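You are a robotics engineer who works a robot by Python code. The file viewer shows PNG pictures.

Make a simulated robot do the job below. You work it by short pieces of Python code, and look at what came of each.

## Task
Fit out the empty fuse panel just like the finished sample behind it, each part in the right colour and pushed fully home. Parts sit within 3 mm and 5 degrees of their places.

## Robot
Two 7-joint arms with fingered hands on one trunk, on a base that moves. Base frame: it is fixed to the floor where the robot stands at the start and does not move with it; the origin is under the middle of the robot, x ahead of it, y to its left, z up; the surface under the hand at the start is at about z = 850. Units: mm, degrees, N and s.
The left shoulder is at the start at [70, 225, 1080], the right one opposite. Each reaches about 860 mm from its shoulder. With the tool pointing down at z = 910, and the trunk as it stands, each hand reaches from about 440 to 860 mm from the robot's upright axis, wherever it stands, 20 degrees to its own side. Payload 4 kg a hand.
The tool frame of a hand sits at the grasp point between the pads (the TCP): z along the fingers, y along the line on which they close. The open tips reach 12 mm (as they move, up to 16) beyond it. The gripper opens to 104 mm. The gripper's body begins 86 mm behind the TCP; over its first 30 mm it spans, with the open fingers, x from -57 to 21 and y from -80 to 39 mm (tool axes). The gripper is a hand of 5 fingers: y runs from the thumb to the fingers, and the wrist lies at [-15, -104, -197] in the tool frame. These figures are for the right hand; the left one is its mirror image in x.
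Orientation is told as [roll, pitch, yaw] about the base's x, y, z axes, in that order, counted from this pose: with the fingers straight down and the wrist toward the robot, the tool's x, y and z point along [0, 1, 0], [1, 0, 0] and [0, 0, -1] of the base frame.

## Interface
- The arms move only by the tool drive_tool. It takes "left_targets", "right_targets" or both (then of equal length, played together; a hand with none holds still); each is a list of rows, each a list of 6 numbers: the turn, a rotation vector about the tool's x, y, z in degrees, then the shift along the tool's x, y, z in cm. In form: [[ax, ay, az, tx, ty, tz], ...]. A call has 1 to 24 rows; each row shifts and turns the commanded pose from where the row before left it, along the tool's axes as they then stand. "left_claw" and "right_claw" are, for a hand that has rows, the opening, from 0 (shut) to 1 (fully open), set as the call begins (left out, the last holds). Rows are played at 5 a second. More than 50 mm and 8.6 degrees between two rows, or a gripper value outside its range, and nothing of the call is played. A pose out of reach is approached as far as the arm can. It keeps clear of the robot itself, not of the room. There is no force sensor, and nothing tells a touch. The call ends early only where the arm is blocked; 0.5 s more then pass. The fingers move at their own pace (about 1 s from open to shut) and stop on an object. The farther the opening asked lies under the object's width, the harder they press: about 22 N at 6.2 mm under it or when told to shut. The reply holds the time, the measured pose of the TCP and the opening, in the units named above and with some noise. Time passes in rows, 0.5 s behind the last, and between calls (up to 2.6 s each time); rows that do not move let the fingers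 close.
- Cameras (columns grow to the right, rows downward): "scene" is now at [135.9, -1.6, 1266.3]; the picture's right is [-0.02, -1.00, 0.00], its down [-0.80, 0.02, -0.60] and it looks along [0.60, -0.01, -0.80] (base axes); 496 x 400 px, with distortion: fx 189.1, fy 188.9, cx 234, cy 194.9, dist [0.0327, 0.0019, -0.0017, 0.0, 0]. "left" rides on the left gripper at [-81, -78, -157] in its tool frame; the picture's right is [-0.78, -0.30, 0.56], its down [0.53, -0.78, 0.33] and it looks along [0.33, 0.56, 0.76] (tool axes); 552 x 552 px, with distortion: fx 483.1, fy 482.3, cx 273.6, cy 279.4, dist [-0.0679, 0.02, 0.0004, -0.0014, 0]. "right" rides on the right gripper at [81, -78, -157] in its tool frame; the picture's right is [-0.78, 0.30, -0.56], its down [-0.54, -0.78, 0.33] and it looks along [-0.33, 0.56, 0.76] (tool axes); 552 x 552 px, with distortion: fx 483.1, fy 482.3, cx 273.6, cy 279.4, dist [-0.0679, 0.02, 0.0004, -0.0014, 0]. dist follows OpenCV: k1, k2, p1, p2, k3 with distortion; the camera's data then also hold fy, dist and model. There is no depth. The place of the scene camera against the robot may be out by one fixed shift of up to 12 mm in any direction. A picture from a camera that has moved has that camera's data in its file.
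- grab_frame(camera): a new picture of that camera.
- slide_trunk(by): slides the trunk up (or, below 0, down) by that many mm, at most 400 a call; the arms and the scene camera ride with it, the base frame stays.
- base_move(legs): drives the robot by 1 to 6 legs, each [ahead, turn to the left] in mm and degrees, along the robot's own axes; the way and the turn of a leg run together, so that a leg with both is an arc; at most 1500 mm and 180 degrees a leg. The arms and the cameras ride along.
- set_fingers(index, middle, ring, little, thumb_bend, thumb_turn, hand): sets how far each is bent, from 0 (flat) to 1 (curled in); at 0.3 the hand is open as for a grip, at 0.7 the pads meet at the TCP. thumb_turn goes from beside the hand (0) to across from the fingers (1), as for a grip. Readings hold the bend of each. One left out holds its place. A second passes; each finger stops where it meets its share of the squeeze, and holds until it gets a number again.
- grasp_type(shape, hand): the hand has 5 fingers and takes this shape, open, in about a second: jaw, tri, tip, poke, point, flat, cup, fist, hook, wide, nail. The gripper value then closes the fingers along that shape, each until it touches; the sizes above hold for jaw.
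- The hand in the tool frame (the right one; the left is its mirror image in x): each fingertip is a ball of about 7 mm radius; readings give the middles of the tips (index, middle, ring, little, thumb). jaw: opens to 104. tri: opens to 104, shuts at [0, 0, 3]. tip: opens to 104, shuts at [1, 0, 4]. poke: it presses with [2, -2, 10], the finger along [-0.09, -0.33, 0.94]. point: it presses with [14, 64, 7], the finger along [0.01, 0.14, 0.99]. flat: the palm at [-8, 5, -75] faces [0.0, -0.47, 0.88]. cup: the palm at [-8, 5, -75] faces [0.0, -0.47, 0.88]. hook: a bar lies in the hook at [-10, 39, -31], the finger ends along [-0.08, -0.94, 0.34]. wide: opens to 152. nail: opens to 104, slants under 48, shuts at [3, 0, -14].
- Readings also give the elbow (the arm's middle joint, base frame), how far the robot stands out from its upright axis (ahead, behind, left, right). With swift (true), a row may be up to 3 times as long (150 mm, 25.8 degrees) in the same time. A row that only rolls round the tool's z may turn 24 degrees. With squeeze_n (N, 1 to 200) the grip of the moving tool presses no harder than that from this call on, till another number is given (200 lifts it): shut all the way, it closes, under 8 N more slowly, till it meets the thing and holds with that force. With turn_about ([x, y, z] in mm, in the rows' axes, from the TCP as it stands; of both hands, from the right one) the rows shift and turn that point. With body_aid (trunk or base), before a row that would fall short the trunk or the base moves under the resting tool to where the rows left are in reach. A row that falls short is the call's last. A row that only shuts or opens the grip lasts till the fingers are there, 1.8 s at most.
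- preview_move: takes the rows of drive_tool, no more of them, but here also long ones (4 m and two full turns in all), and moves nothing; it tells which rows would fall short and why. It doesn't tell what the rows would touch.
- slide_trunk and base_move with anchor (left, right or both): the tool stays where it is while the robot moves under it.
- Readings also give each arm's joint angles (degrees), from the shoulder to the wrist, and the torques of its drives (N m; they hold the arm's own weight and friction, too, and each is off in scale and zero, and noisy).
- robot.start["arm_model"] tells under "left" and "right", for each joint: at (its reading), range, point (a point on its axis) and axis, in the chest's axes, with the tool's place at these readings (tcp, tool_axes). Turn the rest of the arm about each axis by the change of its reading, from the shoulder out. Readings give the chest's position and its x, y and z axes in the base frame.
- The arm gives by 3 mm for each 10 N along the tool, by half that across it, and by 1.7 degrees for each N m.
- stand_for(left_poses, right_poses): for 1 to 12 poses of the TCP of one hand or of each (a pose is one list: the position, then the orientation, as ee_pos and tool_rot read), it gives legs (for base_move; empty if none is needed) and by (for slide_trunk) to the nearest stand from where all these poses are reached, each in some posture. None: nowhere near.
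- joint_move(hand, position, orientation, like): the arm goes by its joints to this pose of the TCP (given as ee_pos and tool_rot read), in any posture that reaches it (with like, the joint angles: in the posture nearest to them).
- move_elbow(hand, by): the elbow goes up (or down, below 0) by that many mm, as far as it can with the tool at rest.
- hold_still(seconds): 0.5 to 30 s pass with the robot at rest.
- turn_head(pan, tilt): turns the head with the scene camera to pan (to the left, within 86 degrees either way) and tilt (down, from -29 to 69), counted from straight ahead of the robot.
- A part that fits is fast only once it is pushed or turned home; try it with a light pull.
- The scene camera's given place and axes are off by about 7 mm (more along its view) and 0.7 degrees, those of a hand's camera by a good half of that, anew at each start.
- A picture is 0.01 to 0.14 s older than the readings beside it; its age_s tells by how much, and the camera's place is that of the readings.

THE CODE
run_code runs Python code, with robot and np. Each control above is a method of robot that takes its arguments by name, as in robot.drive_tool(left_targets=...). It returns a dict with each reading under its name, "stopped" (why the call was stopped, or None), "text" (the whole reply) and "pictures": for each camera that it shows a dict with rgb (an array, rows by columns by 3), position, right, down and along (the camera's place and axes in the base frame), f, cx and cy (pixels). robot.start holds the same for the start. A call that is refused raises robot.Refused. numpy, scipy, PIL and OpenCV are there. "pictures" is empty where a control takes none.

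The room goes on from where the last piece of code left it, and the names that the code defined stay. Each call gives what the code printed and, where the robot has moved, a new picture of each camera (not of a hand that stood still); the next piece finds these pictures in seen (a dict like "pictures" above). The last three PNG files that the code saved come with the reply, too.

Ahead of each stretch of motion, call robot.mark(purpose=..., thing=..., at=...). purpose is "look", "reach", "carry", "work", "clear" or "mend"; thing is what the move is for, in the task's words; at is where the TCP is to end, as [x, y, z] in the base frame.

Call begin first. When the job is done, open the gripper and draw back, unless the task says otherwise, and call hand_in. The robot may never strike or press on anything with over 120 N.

Request:
begin()

```text
The code runs in /workdir/runs/start0.
t: 0.0
left_ee_pos: [505.3, 338.8, 1119.2]
left_tool_rot: [0.0, 0.1, 0.0]
left_opening: 103.7
left_shape: jaw
left_bend: [0.3, 0.3, 0.3, 0.3, 0.3, 0.97]
left_fingertips: [[-6.1, 57.8, 3.5], [10.7, 58.9, 3.7], [28.1, 60.2, 0.3], [43.3, 56.8, -19.8], [0.7, -59.0, 1.9]]
left_joint angles: [80.8, 53.3, -28.6, 103.7, 68.0, -115.2, 31.2]
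left_joint torques: [12.39, 0.5, 4.31, -0.56, -0.58, 0.84, 0.15]
left_elbow: [277.6, 483.5, 1066.3]
right_ee_pos: [493.0, -122.1, 1136.1]
right_tool_rot: [0.0, 0.0, 0.0]
right_opening: 103.6
right_shape: jaw
right_bend: [0.3, 0.3, 0.3, 0.3, 0.3, 0.97]
right_fingertips: [[5.6, 57.5, 2.9], [-10.8, 59.1, 4.5], [-27.9, 58.9, -0.7], [-43.0, 57.0, -18.8], [-0.1, -58.4, 2.3]]
right_joint angles: [104.5, 33.4, -59.2, 106.1, -104.1, 111.7, -115.1]
right_joint torques: [15.18, -1.58, 6.61, -1.41, -0.8, -0.43, 0.05]
right_elbow: [344.0, -391.8, 1160.9]
trunk travel left (down, up): [-575.0, 365.0]
robot x, y, heading: [-0.4, 2.4, -0.0]
stands out: [582.0, 270.0, 564.0, 468.0]
chest position: [-1.0, -0.1, 1079.8]
chest axes: [[1.0, 0.0, -0.0002], [0.0, 1.0, -0.0001], [0.0002, 0.0001, 1.0]]
head pan, tilt: [-1.1, 53.4]
at 0 s; pictures: scene, right, left
```

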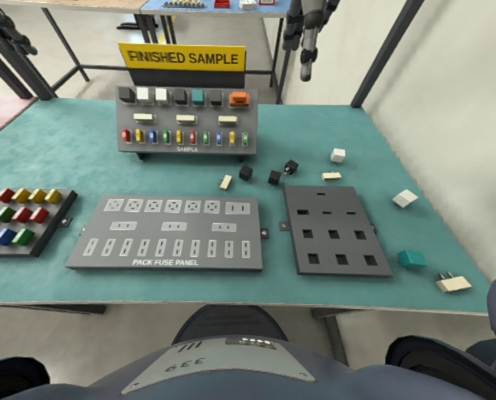

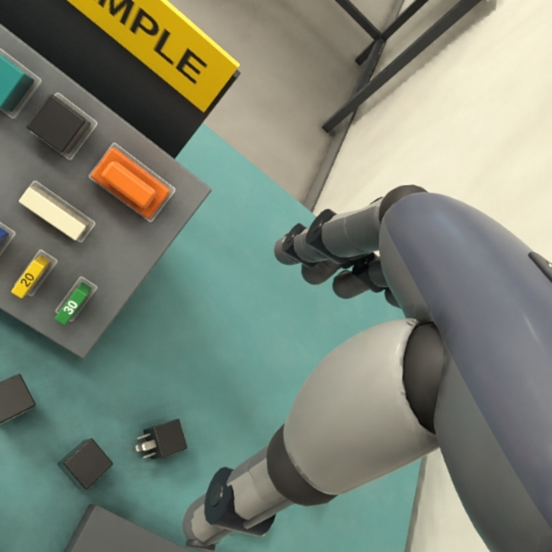

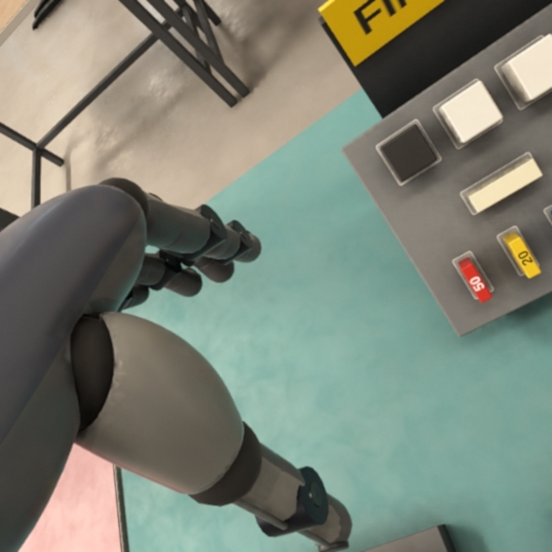

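```python
import numpy as np, cv2, os
from PIL import Image
print(os.getcwd())
S=robot.start
print(S.keys())
for k,v in S['pictures'].items():
    print(k,{a:(b if a!='rgb' else b.shape) for a,b in v.items()})
print(S['arm_model'])
def save(img,name,scale=1,crop=None):
    if crop is not None:
        x0,y0,x1,y1=crop
        img=img[y0:y1,x0:x1]
    if scale!=1:
        img=cv2.resize(img,None,fx=scale,fy=scale,interpolation=cv2.INTER_CUBIC)
    Image.fromarray(img).save(name)
save(S['pictures']['scene']['rgb'],'scene0.png',3)
```

```text
/workdir/runs/start0
dict_keys(['stopped', 'text', 't', 'left_ee_pos', 'left_tool_rot', 'left_opening', 'left_shape', 'left_bend', 'left_fingertips', 'left_joint angles', 'left_joint torques', 'left_elbow', 'right_ee_pos', 'right_tool_rot', 'right_opening', 'right_shape', 'right_bend', 'right_fingertips', 'right_joint angles', 'right_joint torques', 'right_elbow', 'trunk travel left (down, up)', 'robot x, y, heading', 'stands out', 'chest position', 'chest axes', 'head pan, tilt', 'pictures', 'arm_model'])
scene {'position': array([ 135.9,   -1.6, 1266.3]), 'right': array([-1.990e-02, -9.998e-01,  1.000e-04]), 'down': array([-0.8033,  0.0159, -0.5954]), 'along': array([ 0.5953, -0.0119, -0.8034]), 'f': 189.1, 'cx': 234.0, 'cy': 194.9, 'fy': 188.9, 'dist': array([ 0.0327,  0.0019, -0.0017,  0.    ,  0.    ]), 'model': 'radial', 'age_s': 0.05, 'rgb': (400, 496, 3)}
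right {'position': array([ 415.8,  -41.7, 1293.5]), 'right': array([ 0.297 , -0.7758,  0.5567]), 'down': array([-0.7772, -0.5351, -0.3311]), 'along': array([ 0.5548, -0.3344, -0.7618]), 'f': 483.1, 'cx': 273.6, 'cy': 279.4, 'fy': 482.3, 'dist': array([-0.0679,  0.02  ,  0.0004, -0.0014,  0.    ]), 'model': 'radial', 'age_s': 0.051, 'rgb': (552, 552, 3)}
left {'position': array([ 426.4,  256.1, 1276.1]), 'right': array([-0.2968, -0.7774, -0.5546]), 'down': array([-0.7777,  0.5338, -0.332 ]), 'along': array([ 0.5541,  0.3328, -0.763 ]), 'f': 483.1, 'cx': 273.6, 'cy': 279.4, 'fy': 482.3, 'dist': array([-0.0679,  0.02  ,  0.0004, -0.0014,  0.    ]), 'model': 'radial', 'age_s': 0.034, 'rgb': (552, 552, 3)}
{'left': {'at': [80.85, 53.33, -28.56, 103.74, 68.0, -115.17, 31.18], 'range': [[-66.0, 170.0], [-23.0, 147.0], [-147.0, 147.0], [2.0, 144.0], [-164.0, 164.0], [-115.0, 115.0], [-172.0, 172.0]], 'point': [[69.8, 154.9, 0.1], [69.8, 224.9, 0.1], [128.2, 304.3, -9.3], [274.7, 483.9, -15.1], [324.7, 451.7, 66.8], [401.3, 353.0, 236.7], [434.3, 353.0, 192.7]], 'axis': [[0.0, -1.0, -0.0001], [0.1589, -0.0001, 0.9873], [-0.5896, -0.8021, 0.0948], [0.6195, -0.5245, -0.584], [-0.3633, 0.468, -0.8056], [-0.4131, -0.8559, -0.311], [-0.6013, 0.0, 0.799]], 'slides': [False, False, False, False, False, False, False], 'tcp': [505.6, 338.0, 39.4], 'tool_axes': [[-0.0006, 1.0, -0.0004], [1.0, 0.0006, -0.0006], [-0.0006, -0.0004, -1.0]]}, 'right': {'at': [104.5, 33.4, -59.16, 106.11, -104.07, 111.71, -115.1], 'range': [[-66.0, 170.0], [-23.0, 147.0], [-147.0, 147.0], [2.0, 144.0], [-164.0, 164.0], [-115.0, 115.0], [-172.0, 172.0]], 'point': [[69.8, -155.1, 0.1], [69.8, -225.1, 0.1], [149.8, -279.6, 20.8], [343.1, -392.4, 81.3], [369.6, -315.6, 141.6], [389.0, -138.2, 253.9], [422.1, -138.2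, 210.0]], 'axis': [[0.0, -1.0, -0.0001], [0.2505, 0.0001, -0.9681], [0.8082, -0.5506, 0.2091], [-0.4883, -0.428, 0.7605], [0.092, 0.8414, 0.5326], [-0.7231, 0.4241, -0.5452], [0.602, 0.0, -0.7985]], 'slides': [False, False, False, False, False, False, False], 'tcp': [493.5, -123.2, 56.7], 'tool_axes': [[-0.0001, 1.0, -0.0001], [1.0, 0.0001, 0.0003], [0.0003, -0.0001, -1.0]]}}
at 0 s; pictures: scene0.png
```

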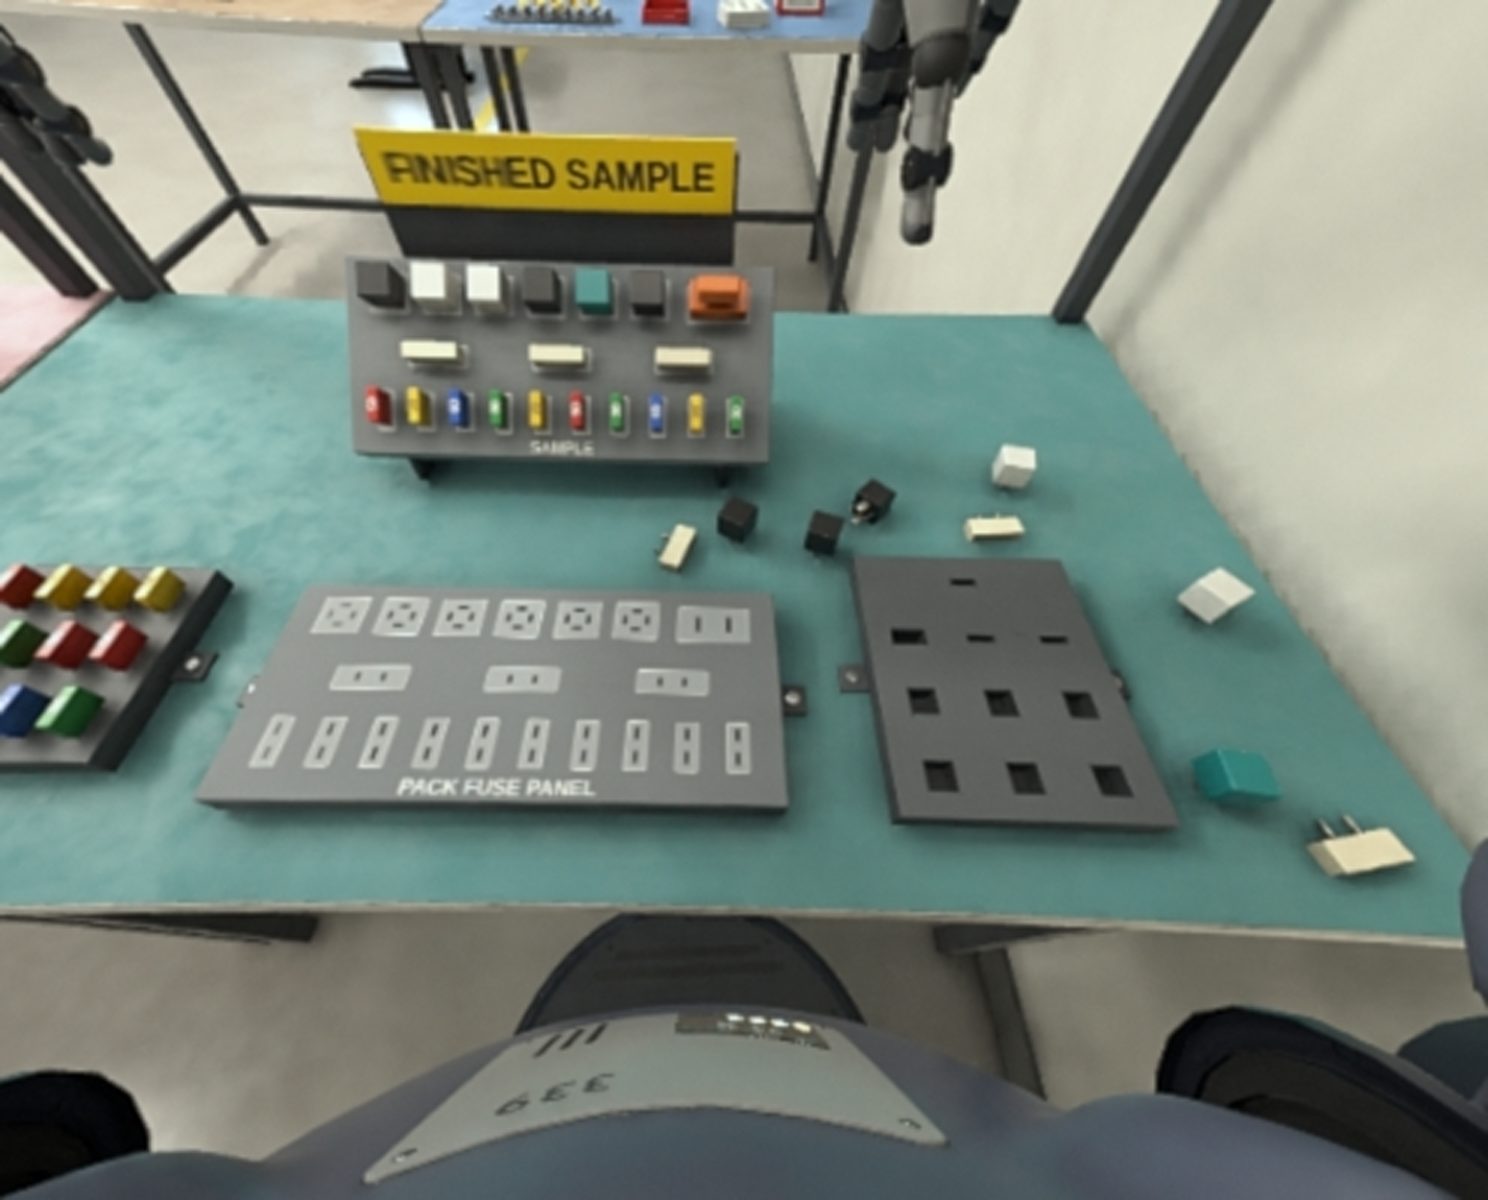

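```python
import pickle
LIB=r'''
import numpy as np, cv2
from PIL import Image
from scipy.spatial.transform import Rotation as Rot
def save(img,name,scale=1,crop=None):
    if crop is not None:
        x0,y0,x1,y1=[int(v) for v in crop]
        img=img[max(y0,0):y1,max(x0,0):x1]
    img=np.clip(img,0,255).astype(np.uint8)
    if scale!=1:
        img=cv2.resize(img,None,fx=scale,fy=scale,interpolation=cv2.INTER_CUBIC)
    Image.fromarray(img).save(name)
def camR(c):
    R=np.stack([c['right'],c['down'],c['along']],1).astype(float)
    U,s,Vt=np.linalg.svd(R); return U@Vt
def camK(c):
    return np.array([[c['f'],0,c['cx']],[0,c['fy'],c['cy']],[0,0,1.]])
def proj(c,P):
    P=np.atleast_2d(np.array(P,float))
    Q=(P-np.array(c['position']))@camR(c)
    x=Q[:,0]/Q[:,2];y=Q[:,1]/Q[:,2]
    k1,k2,p1,p2,k3=c['dist'];r2=x*x+y*y
    d=1+k1*r2+k2*r2**2+k3*r2**3
    xd=x*d+2*p1*x*y+p2*(r2+2*x*x); yd=y*d+p1*(r2+2*y*y)+2*p2*x*y
    return np.stack([c['f']*xd+c['cx'],c['fy']*yd+c['cy']],1)
def ray(c,uv):
    uv=np.atleast_2d(np.array(uv,float))
    n=cv2.undistortPointsIter(uv.reshape(-1,1,2),camK(c),np.array(c['dist'],float),None,None,(cv2.TERM_CRITERIA_COUNT|cv2.TERM_CRITERIA_EPS,50,1e-10)).reshape(-1,2)
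    d=np.c_[n,np.ones(len(n))]@camR(c).T
    return d/np.linalg.norm(d,axis=1,keepdims=True)
def onz(c,uv,z):
    d=ray(c,uv);p=np.array(c['position'],float)
    t=(z-p[2])/d[:,2]
    return p+d*t[:,None]
def tri(obs):
    A=np.zeros((3,3));b=np.zeros(3)
    for c,uv in obs:
        d=ray(c,uv)[0];M=np.eye(3)-np.outer(d,d);A+=M;b+=M@np.array(c['position'])
    P=np.linalg.solve(A,b)
    return P,[np.round(proj(c,P)[0]-np.array(uv),1) for c,uv in obs]
def ortho(c,z,xr,yr,res=0.5):
    # top view, up = +x, left = +y
    xs=np.arange(xr[1],xr[0],-res);ys=np.arange(yr[1],yr[0],-res)
    X,Y=np.meshgrid(xs,ys,indexing='ij')
    P=np.stack([X.ravel(),Y.ravel(),np.full(X.size,z)],1)
    uv=proj(c,P)
    Q=(P-np.array(c['position']))@camR(c)
    bad=(Q[:,2]<1)|(np.hypot(Q[:,0],Q[:,1])>2.5*Q[:,2])
    uv[bad]=-100
    uv=uv.astype(np.float32).reshape(X.shape+(2,))
    return cv2.remap(np.clip(c['rgb'],0,255).astype(np.uint8),uv[...,0],uv[...,1],cv2.INTER_CUBIC)
def grid(img,xr,yr,res,step=20,col=(255,255,0)):
    img=img.copy()
    for x in np.arange(np.ceil(xr[0]/step)*step,xr[1],step):
        v=int(round((xr[1]-x)/res)); cv2.line(img,(0,v),(10,v),col,1); cv2.putText(img,str(int(x)),(12,v+4),0,0.4,col,1)
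    for y in np.arange(np.ceil(yr[0]/step)*step,yr[1],step):
        u=int(round((yr[1]-y)/res)); cv2.line(img,(u,0),(u,10),col,1); cv2.putText(img,str(int(y)),(u-12,22),0,0.4,col,1)
    for x in np.arange(np.ceil(xr[0]/step)*step,xr[1],step):
        for y in np.arange(np.ceil(yr[0]/step)*step,yr[1],step):
            cv2.circle(img,(int(round((yr[1]-y)/res)),int(round((xr[1]-x)/res))),1,col,-1)
    return img
R0=np.array([[0,1,0],[1,0,0],[0,0,-1.]]).T
def rpy2R(rpy):
    return Rot.from_euler('xyz',rpy,degrees=True).as_matrix()@R0
def R2rpy(R):
    return Rot.from_matrix(R@R0.T).as_euler('xyz',degrees=True)
'''
open('lib.py','w').write(LIB); exec(LIB)
np.set_printoptions(precision=2,suppress=True,linewidth=160)
def grab(cam,n=6):
    cs=[]
    for i in range(n):
        r=robot.grab_frame(camera=cam)
        c=r['pictures'][cam] if 'pictures' in r else r
        cs.append(c)
    c=dict(cs[0])
    c['rgb']=np.mean([k['rgb'].astype(np.float32) for k in cs],0)
    for key in ['position','right','down','along']:
        c[key]=np.mean([k[key] for k in cs],0)
    return c
r=robot.grab_frame(camera='scene'); print(r.keys(), r['text'])
P={}
P['s0']=grab('scene');P['r0']=grab('right');P['l0']=grab('left')
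robot.mark(purpose='look',thing='fuse rack and loose parts',at=[505,339,1119])
r=robot.turn_head(pan=40,tilt=55); print(r['text'])
P['s1']=grab('scene'); save(P['s1']['rgb'],'s1.png',3)
r=robot.turn_head(pan=-35,tilt=55)
P['s2']=grab('scene'); save(P['s2']['rgb'],'s2.png',3)
```

```text
dict_keys(['stopped', 'text', 'taken', 'pictures']) taken
t: 1.5
left_ee_pos: [505.3, 338.8, 1119.2]
left_tool_rot: [0.0, 0.1, 0.0]
left_opening: 103.8
left_shape: jaw
left_bend: [0.3, 0.3, 0.3, 0.3, 0.3, 0.97]
left_fingertips: [[-6.1, 57.8, 3.5], [10.7, 58.9, 3.7], [28.1, 60.2, 0.3], [43.3, 56.8, -19.8], [0.7, -59.0, 1.9]]
left_joint angles: [80.8, 53.3, -28.6, 103.7, 68.0, -115.2, 31.2]
left_joint torques: [12.4, 0.55, 4.18, -0.49, -0.58, 0.84, 0.15]
left_elbow: [277.6, 483.5, 1066.3]
right_ee_pos: [493.0, -122.1, 1136.1]
right_tool_rot: [0.0, 0.0, 0.0]
right_opening: 103.6
right_shape: jaw
right_bend: [0.3, 0.3, 0.3, 0.3, 0.3, 0.97]
right_fingertips: [[5.6, 57.5, 2.9], [-10.8, 59.1, 4.5], [-27.9, 58.9, -0.7], [-43.0, 57.0, -18.8], [-0.1, -58.4, 2.3]]
right_joint angles: [104.5, 33.4, -59.2, 106.1, -104.1, 111.7, -115.1]
right_joint torques: [15.84, -2.03, 6.43, -1.57, -0.82, -0.45, 0.05]
right_elbow: [344.0, -391.8, 1160.9]
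trunk travel left (down, up): [-575.0, 365.0]
robot x, y, heading: [-0.4, 2.4, -0.0]
stands out: [582.0, 270.0, 564.0, 468.0]
chest position: [-1.0, -0.1, 1079.8]
chest axes: [[1.0, 0.0, -0.0002], [0.0, 1.0, -0.0001], [0.0002, 0.0001, 1.0]]
head pan, tilt: [40.0, 55.0]
at 3 s; pictures: scene, s1.png, s2.png
```

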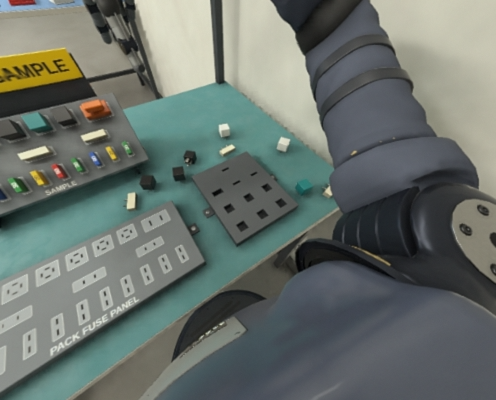

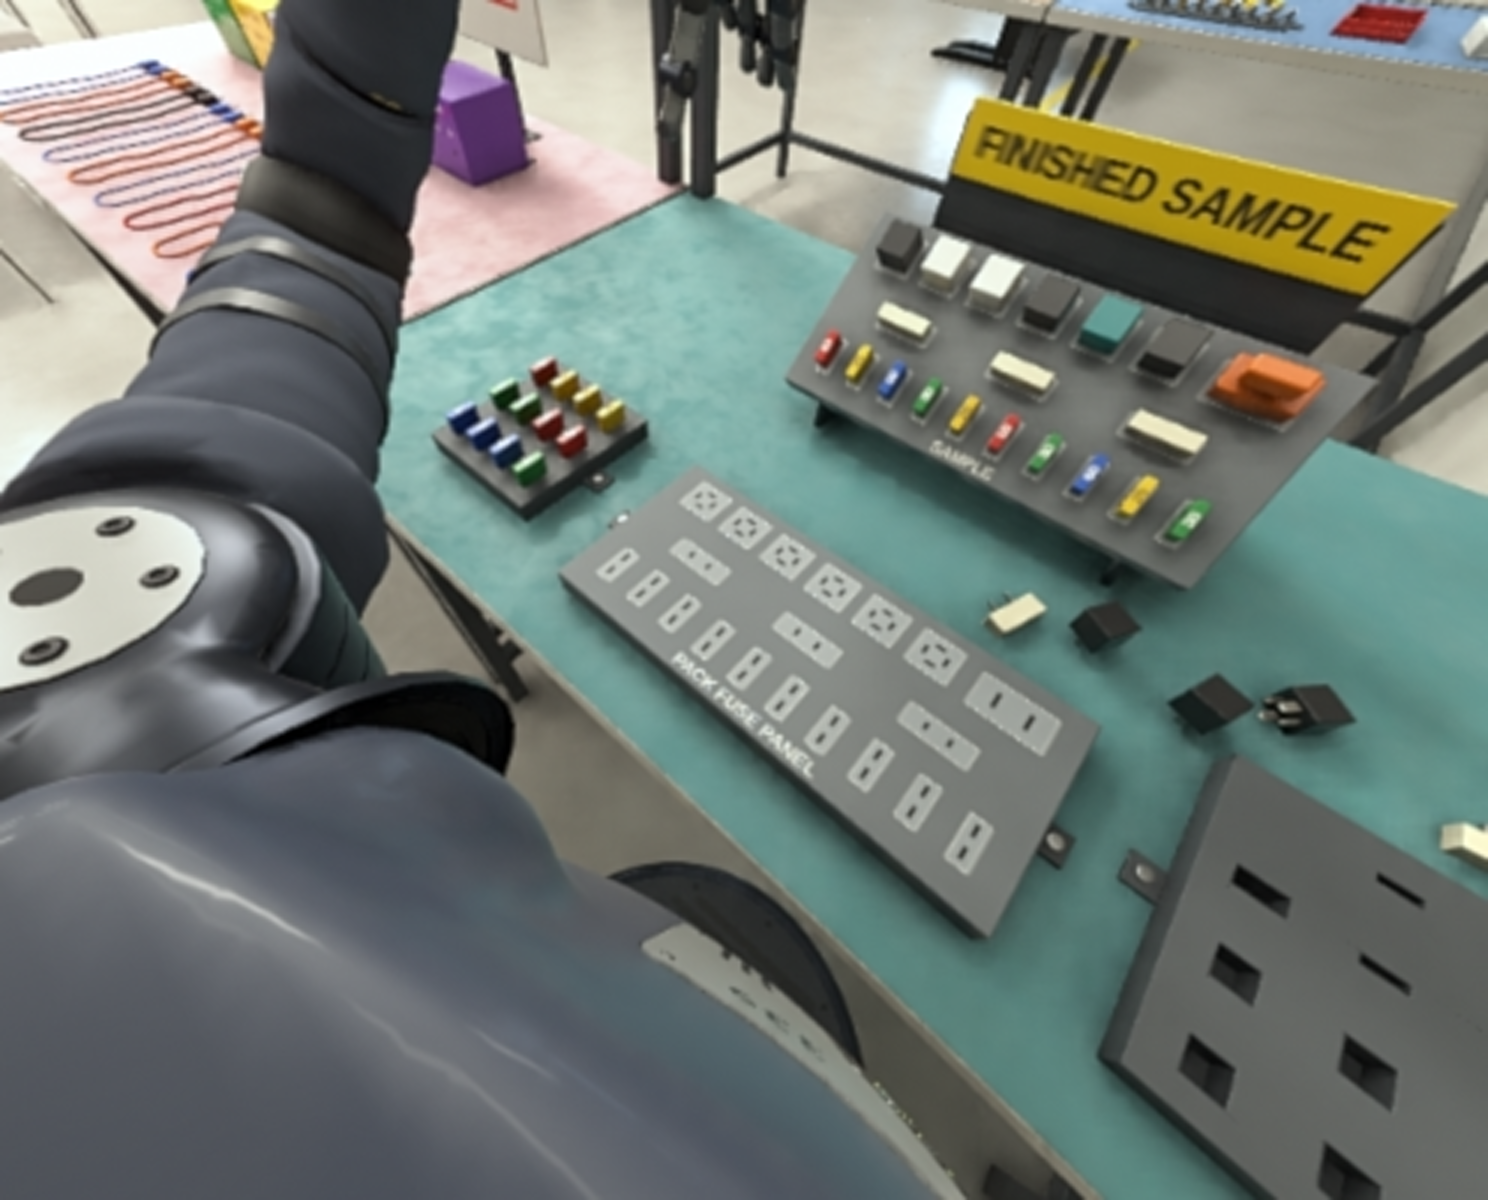

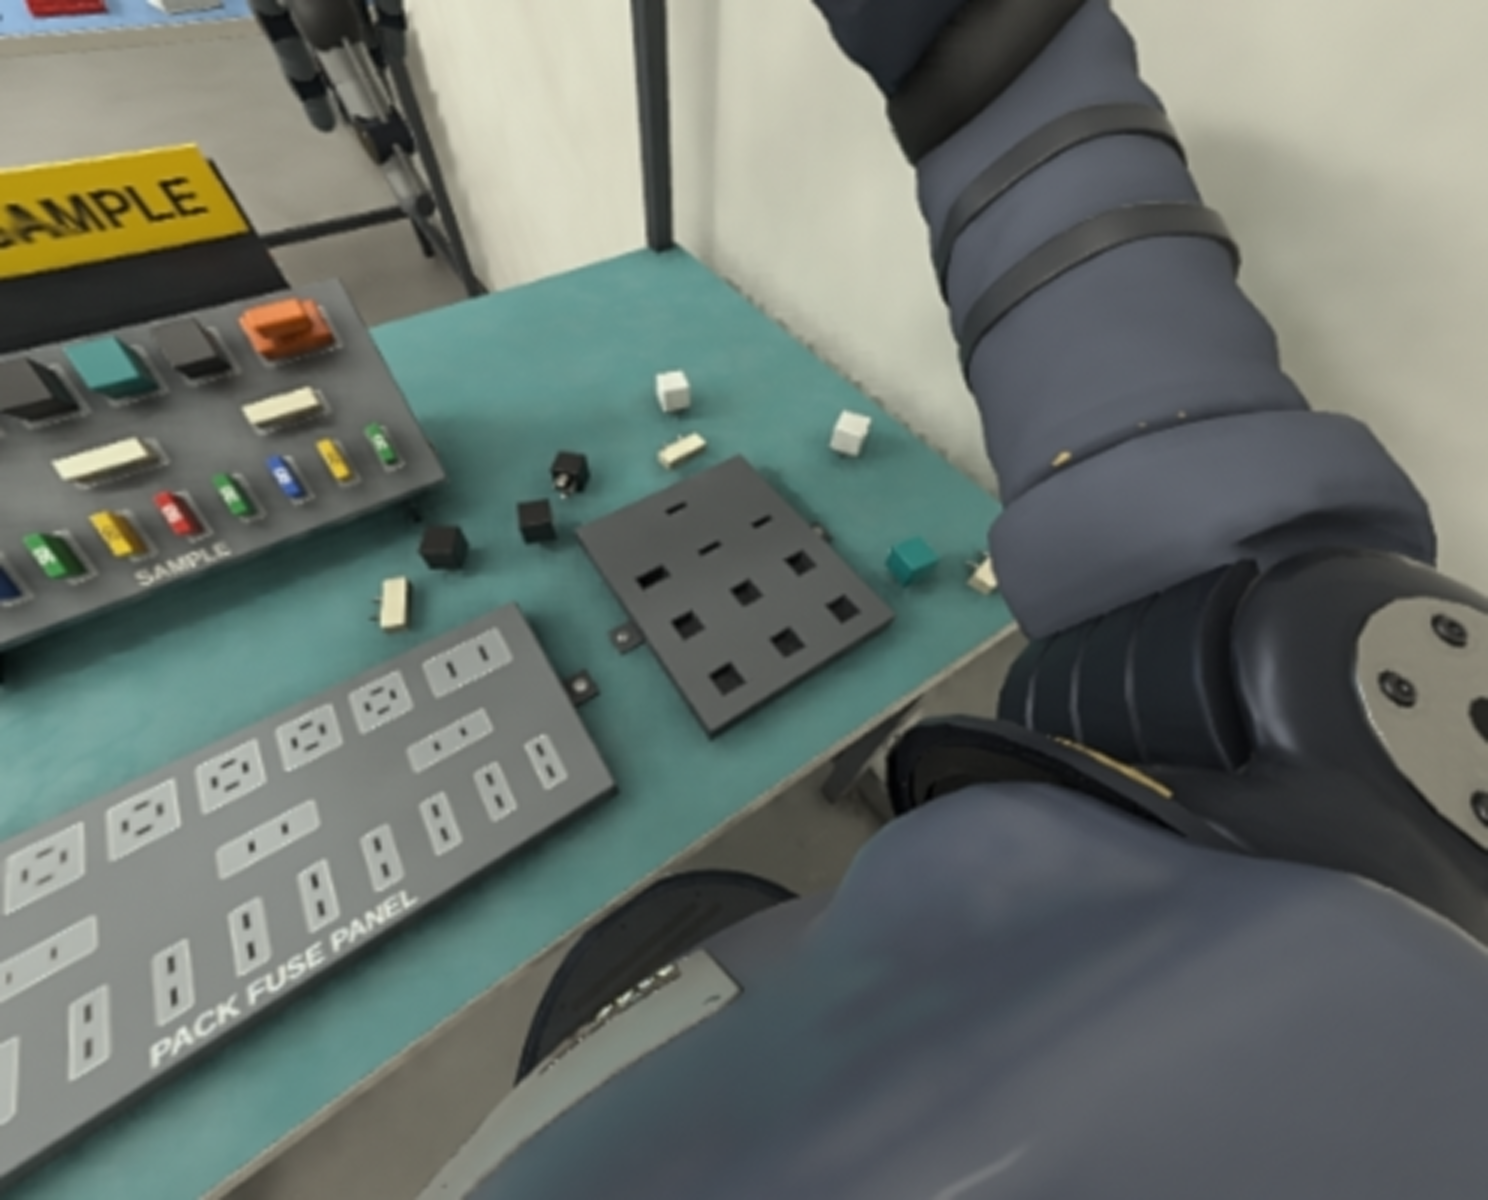

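```python
xr=(100,900);yr=(-700,800)
for k in ['s0','s1','s2']:
    im=ortho(P[k],850,xr,yr,1.0)
    save(grid(im,xr,yr,1.0,50),f'o_{k}.png')
    print(k,P[k]['position'],P[k]['along'])
```

```text
s0 [ 135.9   -1.6 1266.3] [ 0.6  -0.01 -0.8 ]
s1 [ 114.4   53.9 1264. ] [ 0.44  0.37 -0.82]
s2 [ 118.8  -48.  1264.1] [ 0.47 -0.33 -0.82]
at 3 s; pictures: o_s0.png, o_s1.png, o_s2.png
```

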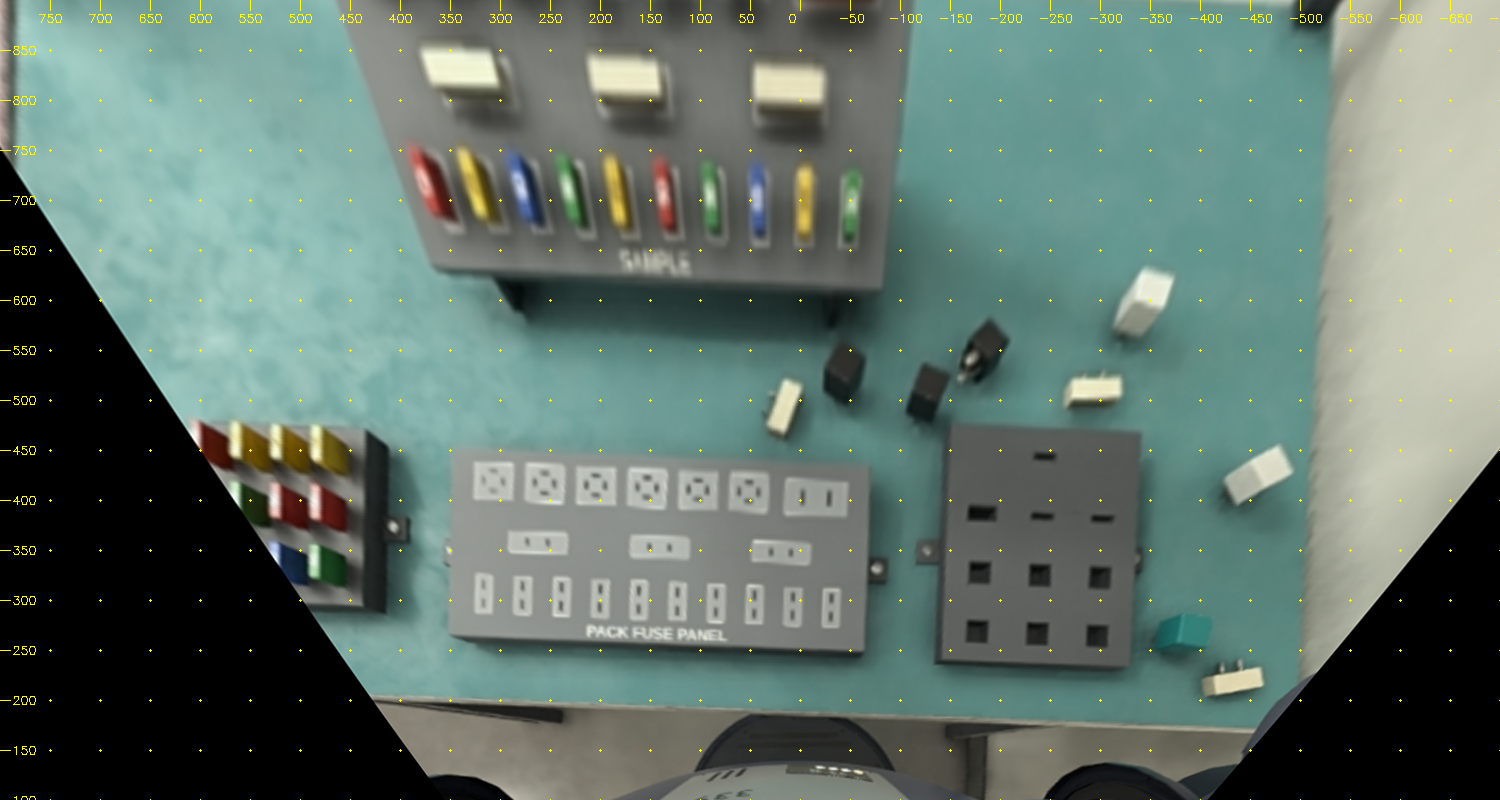

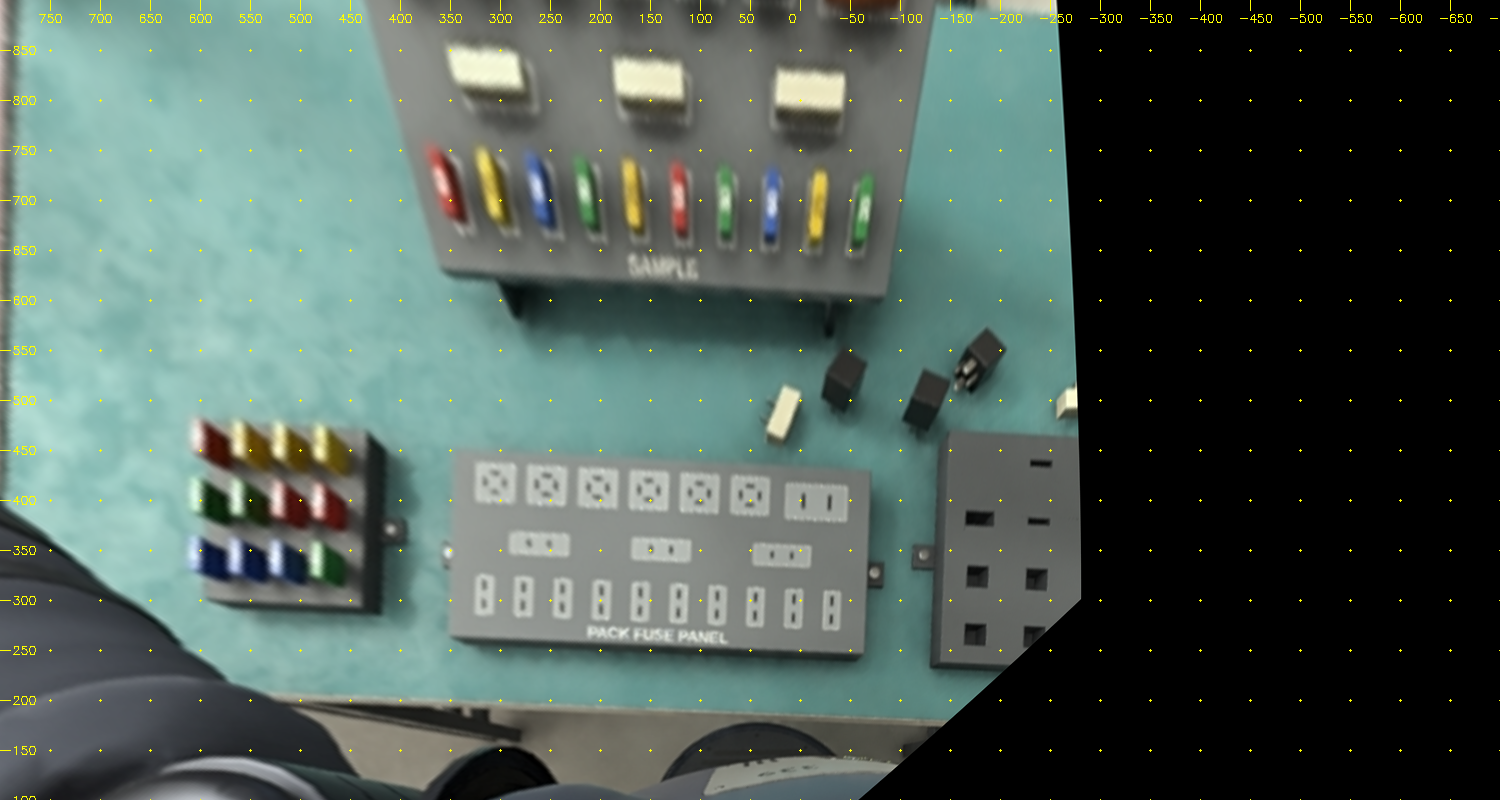

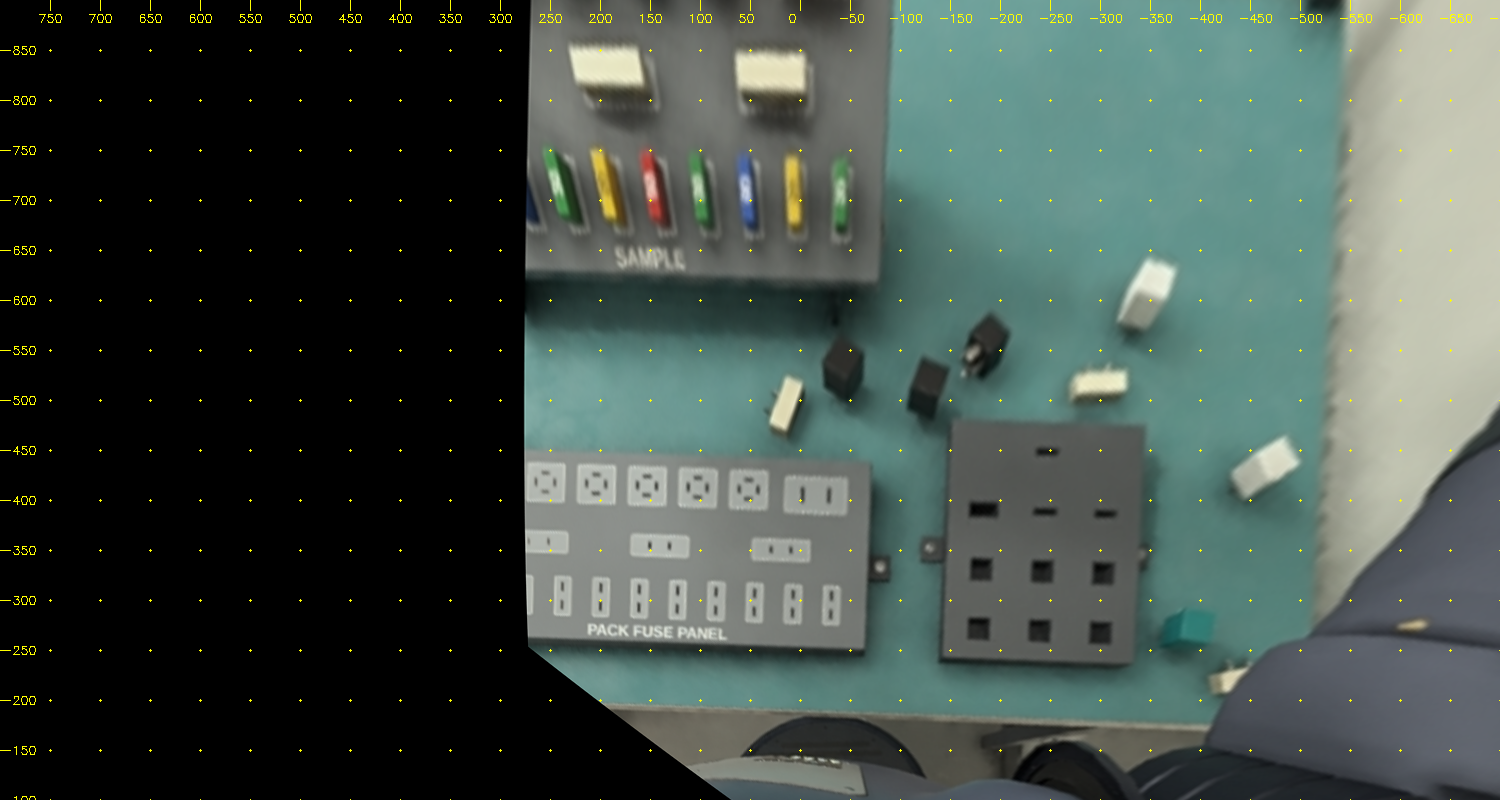

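```python
xr=(100,1000);yr=(-700,800)
a=ortho(P['r0'],850,xr,yr,1.0);b=ortho(P['l0'],850,xr,yr,1.0)
im=np.where(a.sum(2,keepdims=True)>0,a,b)
save(grid(im,xr,yr,1.0,50),'o_h.png')
save(P['r0']['rgb'],'r0.png',2)
save(P['s0']['rgb'],'s0c.png',6,(100,70,370,200))
```

```text
at 3 s; pictures: o_h.png, r0.png, s0c.png
```

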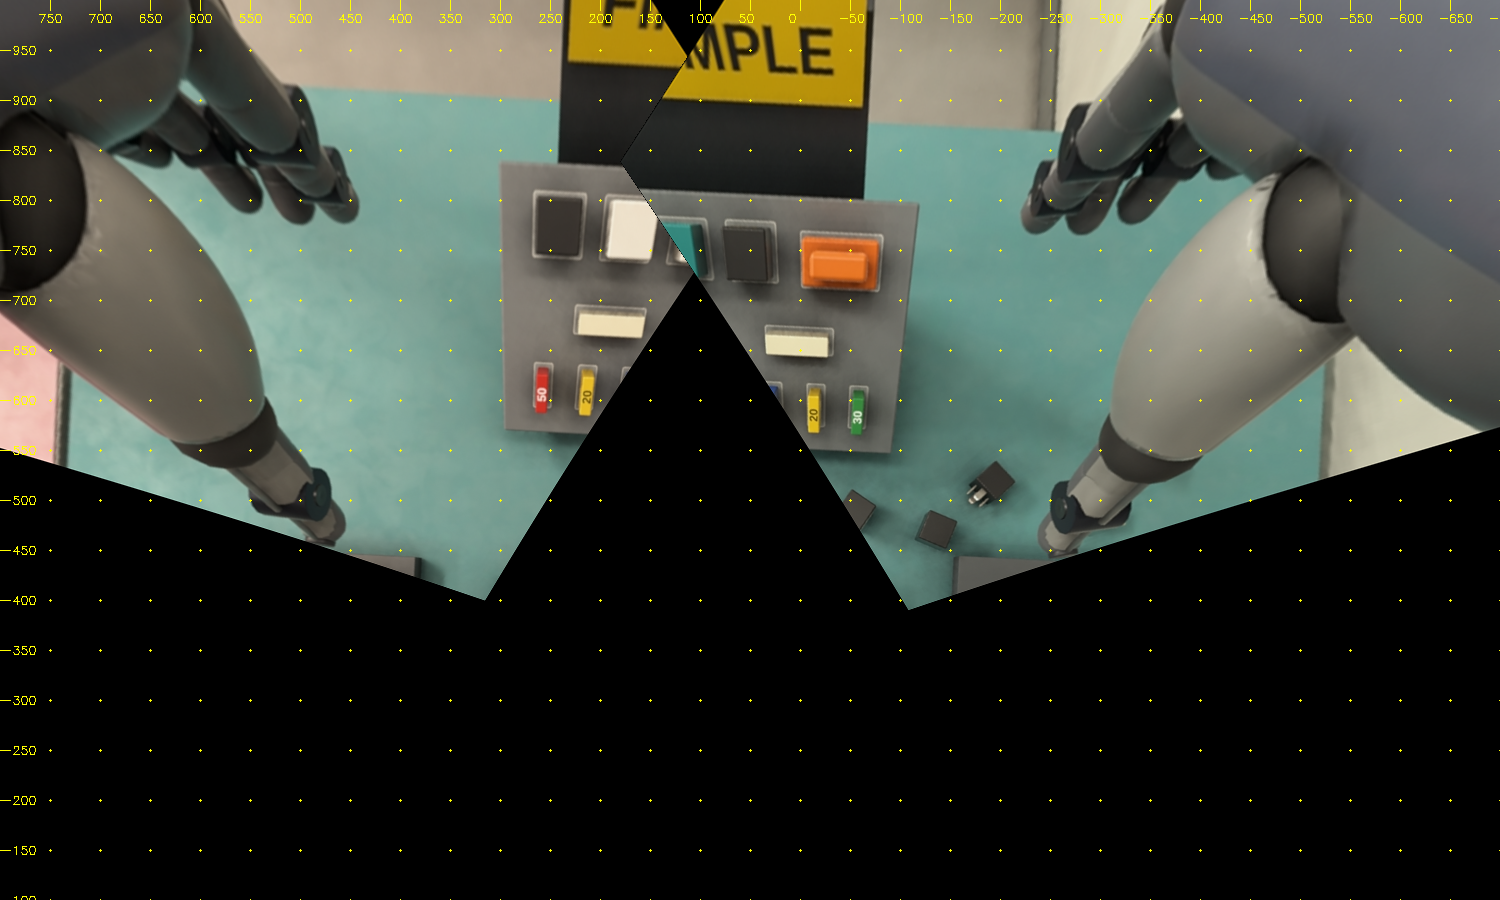

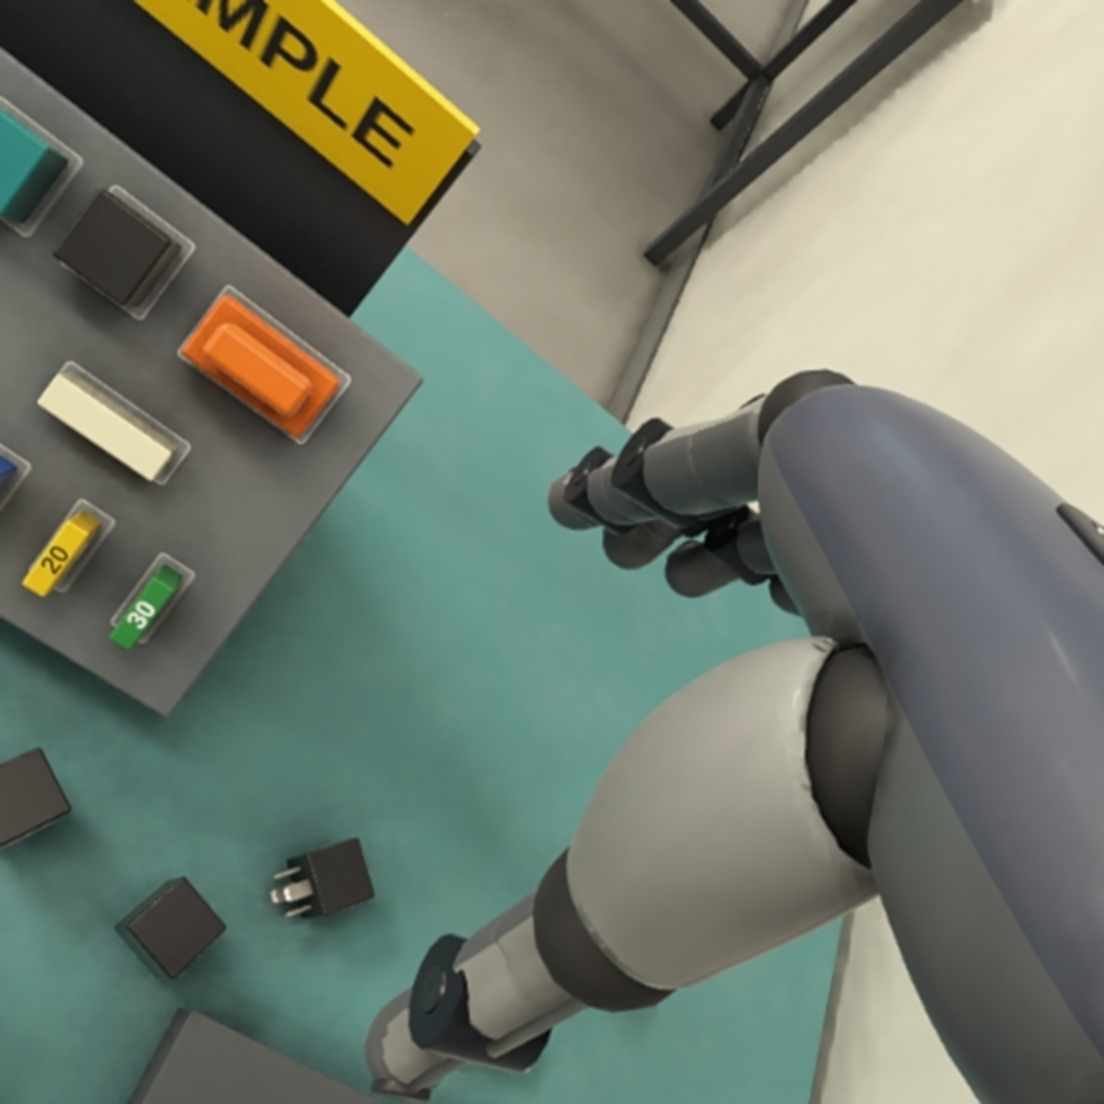

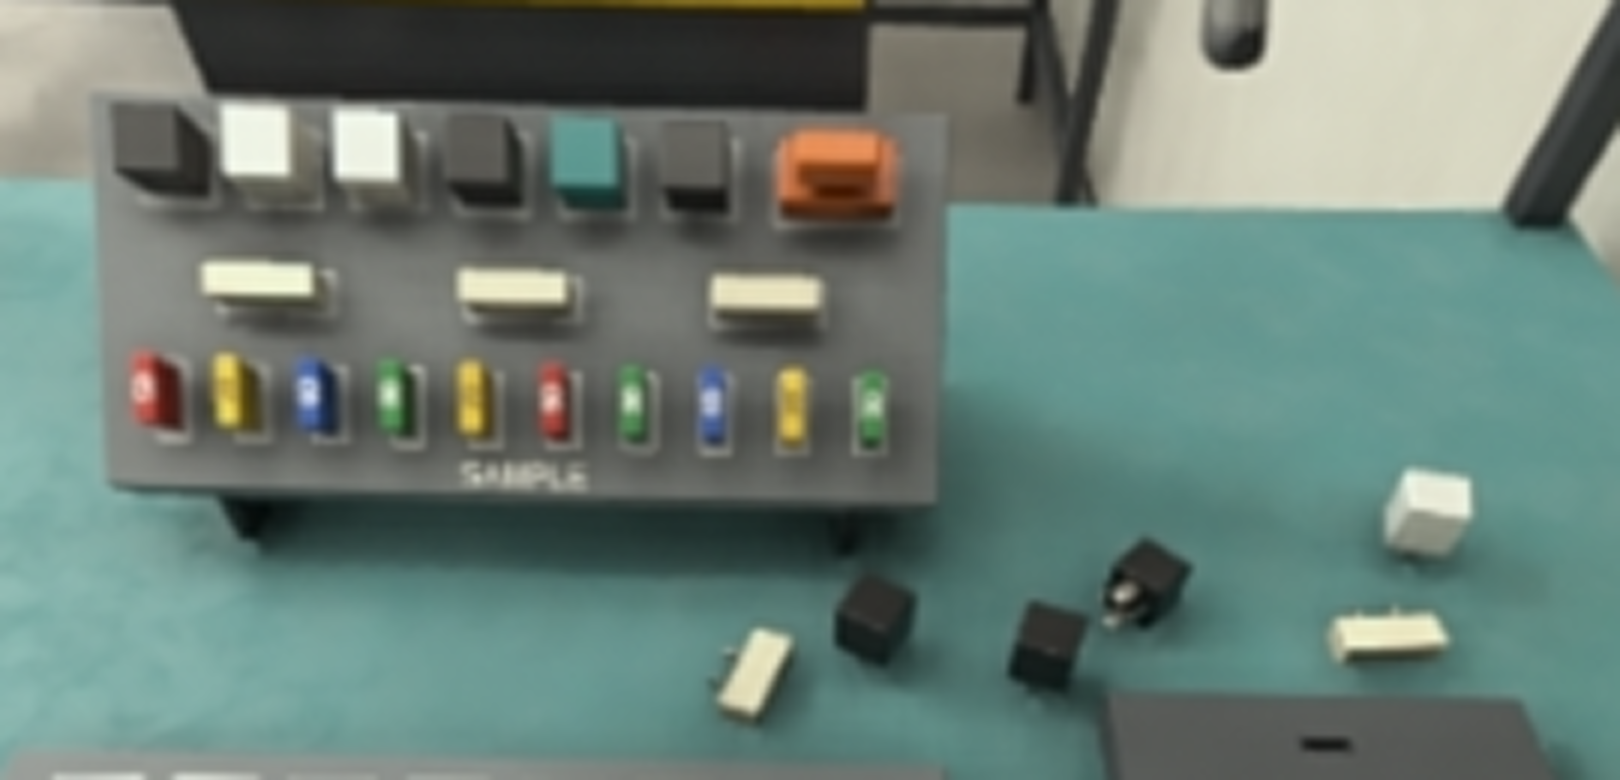

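```python
def u3(p): return ((p[0]+0.5)/3-0.5,(p[1]+0.5)/3-0.5)
def u2(p): return ((p[0]+0.5)/2-0.5,(p[1]+0.5)/2-0.5)
pts={'panel FR':[('s0',(788,806)),('s1',(983,936)),('s2',(617,787))],
'panel BR':[('s0',(772,594)),('s1',(1100,727)),('s2',(515,603))],
'panel FL':[('s0',(197,799)),('s1',(560,574))],
'panel BL':[('s0',(313,586)),('s1',(696,466))],
'fuse10':[('s0',(738,748)),('s1',(968,842)),('s2',(546,761))],
'boltR':[('s0',(792,698)),('s1',(1056,842)),('s2',(581,686))],
'tray FL':[('s0',(894,820)),('s1',(1115,1059)),('s2',(712,733))],
'tray BL':[('s0',(853,558)),('s1',(1235,756)),('s2',(577,528))],
'sample FR':[('s0',(768,459)),('s1',(1190,585)),('s2',(445,478))],
'sample BR':[('s0',(774,267)),('s1',(1378,377)),('s2',(335,279))],
'sign TR':[('s0',(736,139)),('s1',(1455,205)),('s2',(196,144))],
'yel4':[('s0',(155,583)),('s1',(611,409))],
}
for k,v in pts.items():
    obs=[(P[c],u3(p)) for c,p in v]
    if k=='sample FR': obs.append((P['r0'],u2((167,714))))
    if k=='sample BR': obs.append((P['r0'],u2((422,379))))
    if k=='sign TR': obs.append((P['r0'],u2((480,131))))
    if k=='tray BL': obs.append((P['r0'],u2((188,1010))))
    print(k,*tri(obs))
print('wall foot',onz(P['r0'],[u2((810,0)),u2((625,420))],0),onz(P['s0'],[u3((785,55)),u3((830,290))],0))
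KIN=r'''
AM=robot.start['arm_model']
def fk(hand,q,allp=False):
    m=AM[hand];dq=np.radians(np.array(q,float)-m['at'])
    R=np.eye(3);t=np.zeros(3);pts=[];axs=[]
    for i in range(7):
        p=np.array(m['point'][i]);a=np.array(m['axis'][i]);a=a/np.linalg.norm(a)
        pts.append(R@p+t);axs.append(R@a)
        Ri=Rot.from_rotvec(a*dq[i]).as_matrix()
        t=R@(p-Ri@p)+t;R=R@Ri
    Tp=R@np.array(m['tcp'])+t;TR=R@np.array(m['tool_axes']).T
    if allp: return Tp,TR,np.array(pts),np.array(axs)
    return Tp,TR
def jac(hand,q):
    Tp,TR,pts,axs=fk(hand,q,True)
    return np.vstack([np.cross(axs,Tp-pts).T,axs.T]),Tp,TR,pts
def ik(hand,p,R,q0,iters=60,center=0.0):
    rg=np.array(AM[hand]['range']);q=np.array(q0,float)
    W=np.array([1,1,1,200,200,200.])
    for it in range(iters):
        J,Tp,TR,pts=jac(hand,q)
        e=np.r_[p-Tp,Rot.from_matrix(R@TR.T).as_rotvec()]*W
        n=np.linalg.norm(e)
        if n<0.05 and center==0: break
        if n>60: e=e*60/n
        Jw=J*W[:,None]
        free=np.ones(7)
        for k in range(3):
            Jf=Jw*free
            Ji=Jf.T@np.linalg.inv(Jf@Jf.T+np.eye(6)*9)
            dq=np.degrees(Ji@e)
            if center:
                mid=rg.mean(1);h=(rg[:,1]-rg[:,0])/2
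                g=-center*((q-mid)/h)**5*free
                dq+=(np.eye(7)-np.linalg.pinv(Jf)@Jf)@g
            bad=((q+dq<rg[:,0])|(q+dq>rg[:,1]))&(free>0)
            if not bad.any(): break
            free[bad]=0
        q=np.clip(q+dq,rg[:,0],rg[:,1])
    Tp,TR,pts,_=fk(hand,q,True)
    err=np.linalg.norm(np.r_[p-Tp,Rot.from_matrix(R@TR.T).as_rotvec()]*W)
    return q,err,pts[3]
def margin(hand,q):
    rg=np.array(AM[hand]['range']);return np.minimum(q-rg[:,0],rg[:,1]-q)
def Rz(a): return Rot.from_euler('z',a,degrees=True).as_matrix()
def Rx(a): return Rot.from_euler('x',a,degrees=True).as_matrix()
def Ry(a): return Rot.from_euler('y',a,degrees=True).as_matrix()
def ikb(hand,p,R,stand,q0,**k):
    # stand = (x,y,heading,chest z)
    C=Rz(stand[2]);o=np.array([stand[0],stand[1],stand[3]])
    q,e,el=ik(hand,C.T@(np.array(p,float)-o),C.T@R,q0,**k)
    return q,e,C@el+o
'''
exec(KIN)
for h in ['left','right']:
    q0=AM[h]['at']
    print(h,fk(h,q0))
r=robot.stand_for(left_poses=[[300,560,910,0,0,-90],[430,430,910,0,0,-90],[290,290,900,0,0,-90],[280,-30,900,0,0,-90]]);print(r['text'])
```

```text
panel FR [252.66 -65.48 833.13] [array([-0.4,  0.5]), array([ 0.6, -0.7]), array([0.4, 0.1])]
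panel BR [431.4  -70.11 851.32] [array([0.2, 0.4]), array([ 0.8, -1.3]), array([0.4, 0.8])]
panel FL [263.92 346.67 851.9 ] [array([0.1, 0.4]), array([ 0.1, -0.3])]
panel BL [460.61 353.84 836.21] [array([0. , 0.1]), array([ 0. , -0.1])]
fuse10 [292.07 -31.15 849.45] [array([ 0. , -0.1]), array([ 0.5, -0.8]), array([0.5, 0.9])]
boltR [341.03 -81.1  829.04] [array([0.4, 0.2]), array([ 0.4, -1.1]), array([0.2, 0.8])]
tray FL [ 244.29 -144.65  832.69] [array([ 1.1, -0.7]), array([-0.3, -1. ]), array([-0. ,  1.2])]
tray BL [ 443.85 -141.07  885.19] [array([1.5, 0.5]), array([6.6, 0.6]), array([-0.5,  2.3]), array([-6.9, -6.7])]
sample FR [530.18 -71.1  920.03] [array([1.1, 1. ]), array([5.8, 1. ]), array([0.1, 0.7]), array([-11.5, -10. ])]
sample BR [ 640.68  -74.67 1033.78] [array([1. , 1.1]), array([ 8.6, -0.7]), array([1. , 1.5]), array([-12.5, -12.2])]
sign TR [ 666.97  -40.47 1112.01] [array([1.4, 1.7]), array([10.8, -2.1]), array([1.7, 2.9]), array([-13.3, -18.3])]
yel4 [444.27 461.22 865.6 ] [array([-0. , -0.1]), array([-0. ,  0.1])]
wall foot [[3899.56 -776.81    0.  ]
 [1751.5  -658.53    0.  ]] [[6471.62 -799.97    0.  ]
 [2696.48 -616.5     0.  ]]
left (array([505.6, 338. ,  39.4]), array([[-0.,  1., -0.],
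       [ 1.,  0., -0.],
       [-0., -0., -1.]]))
right (array([ 493.5, -123.2,   56.7]), array([[-0.,  1.,  0.],
       [ 1.,  0., -0.],
       [-0.,  0., -1.]]))
legs: []
by: 0.0
at 3 s; pictures: scene
```

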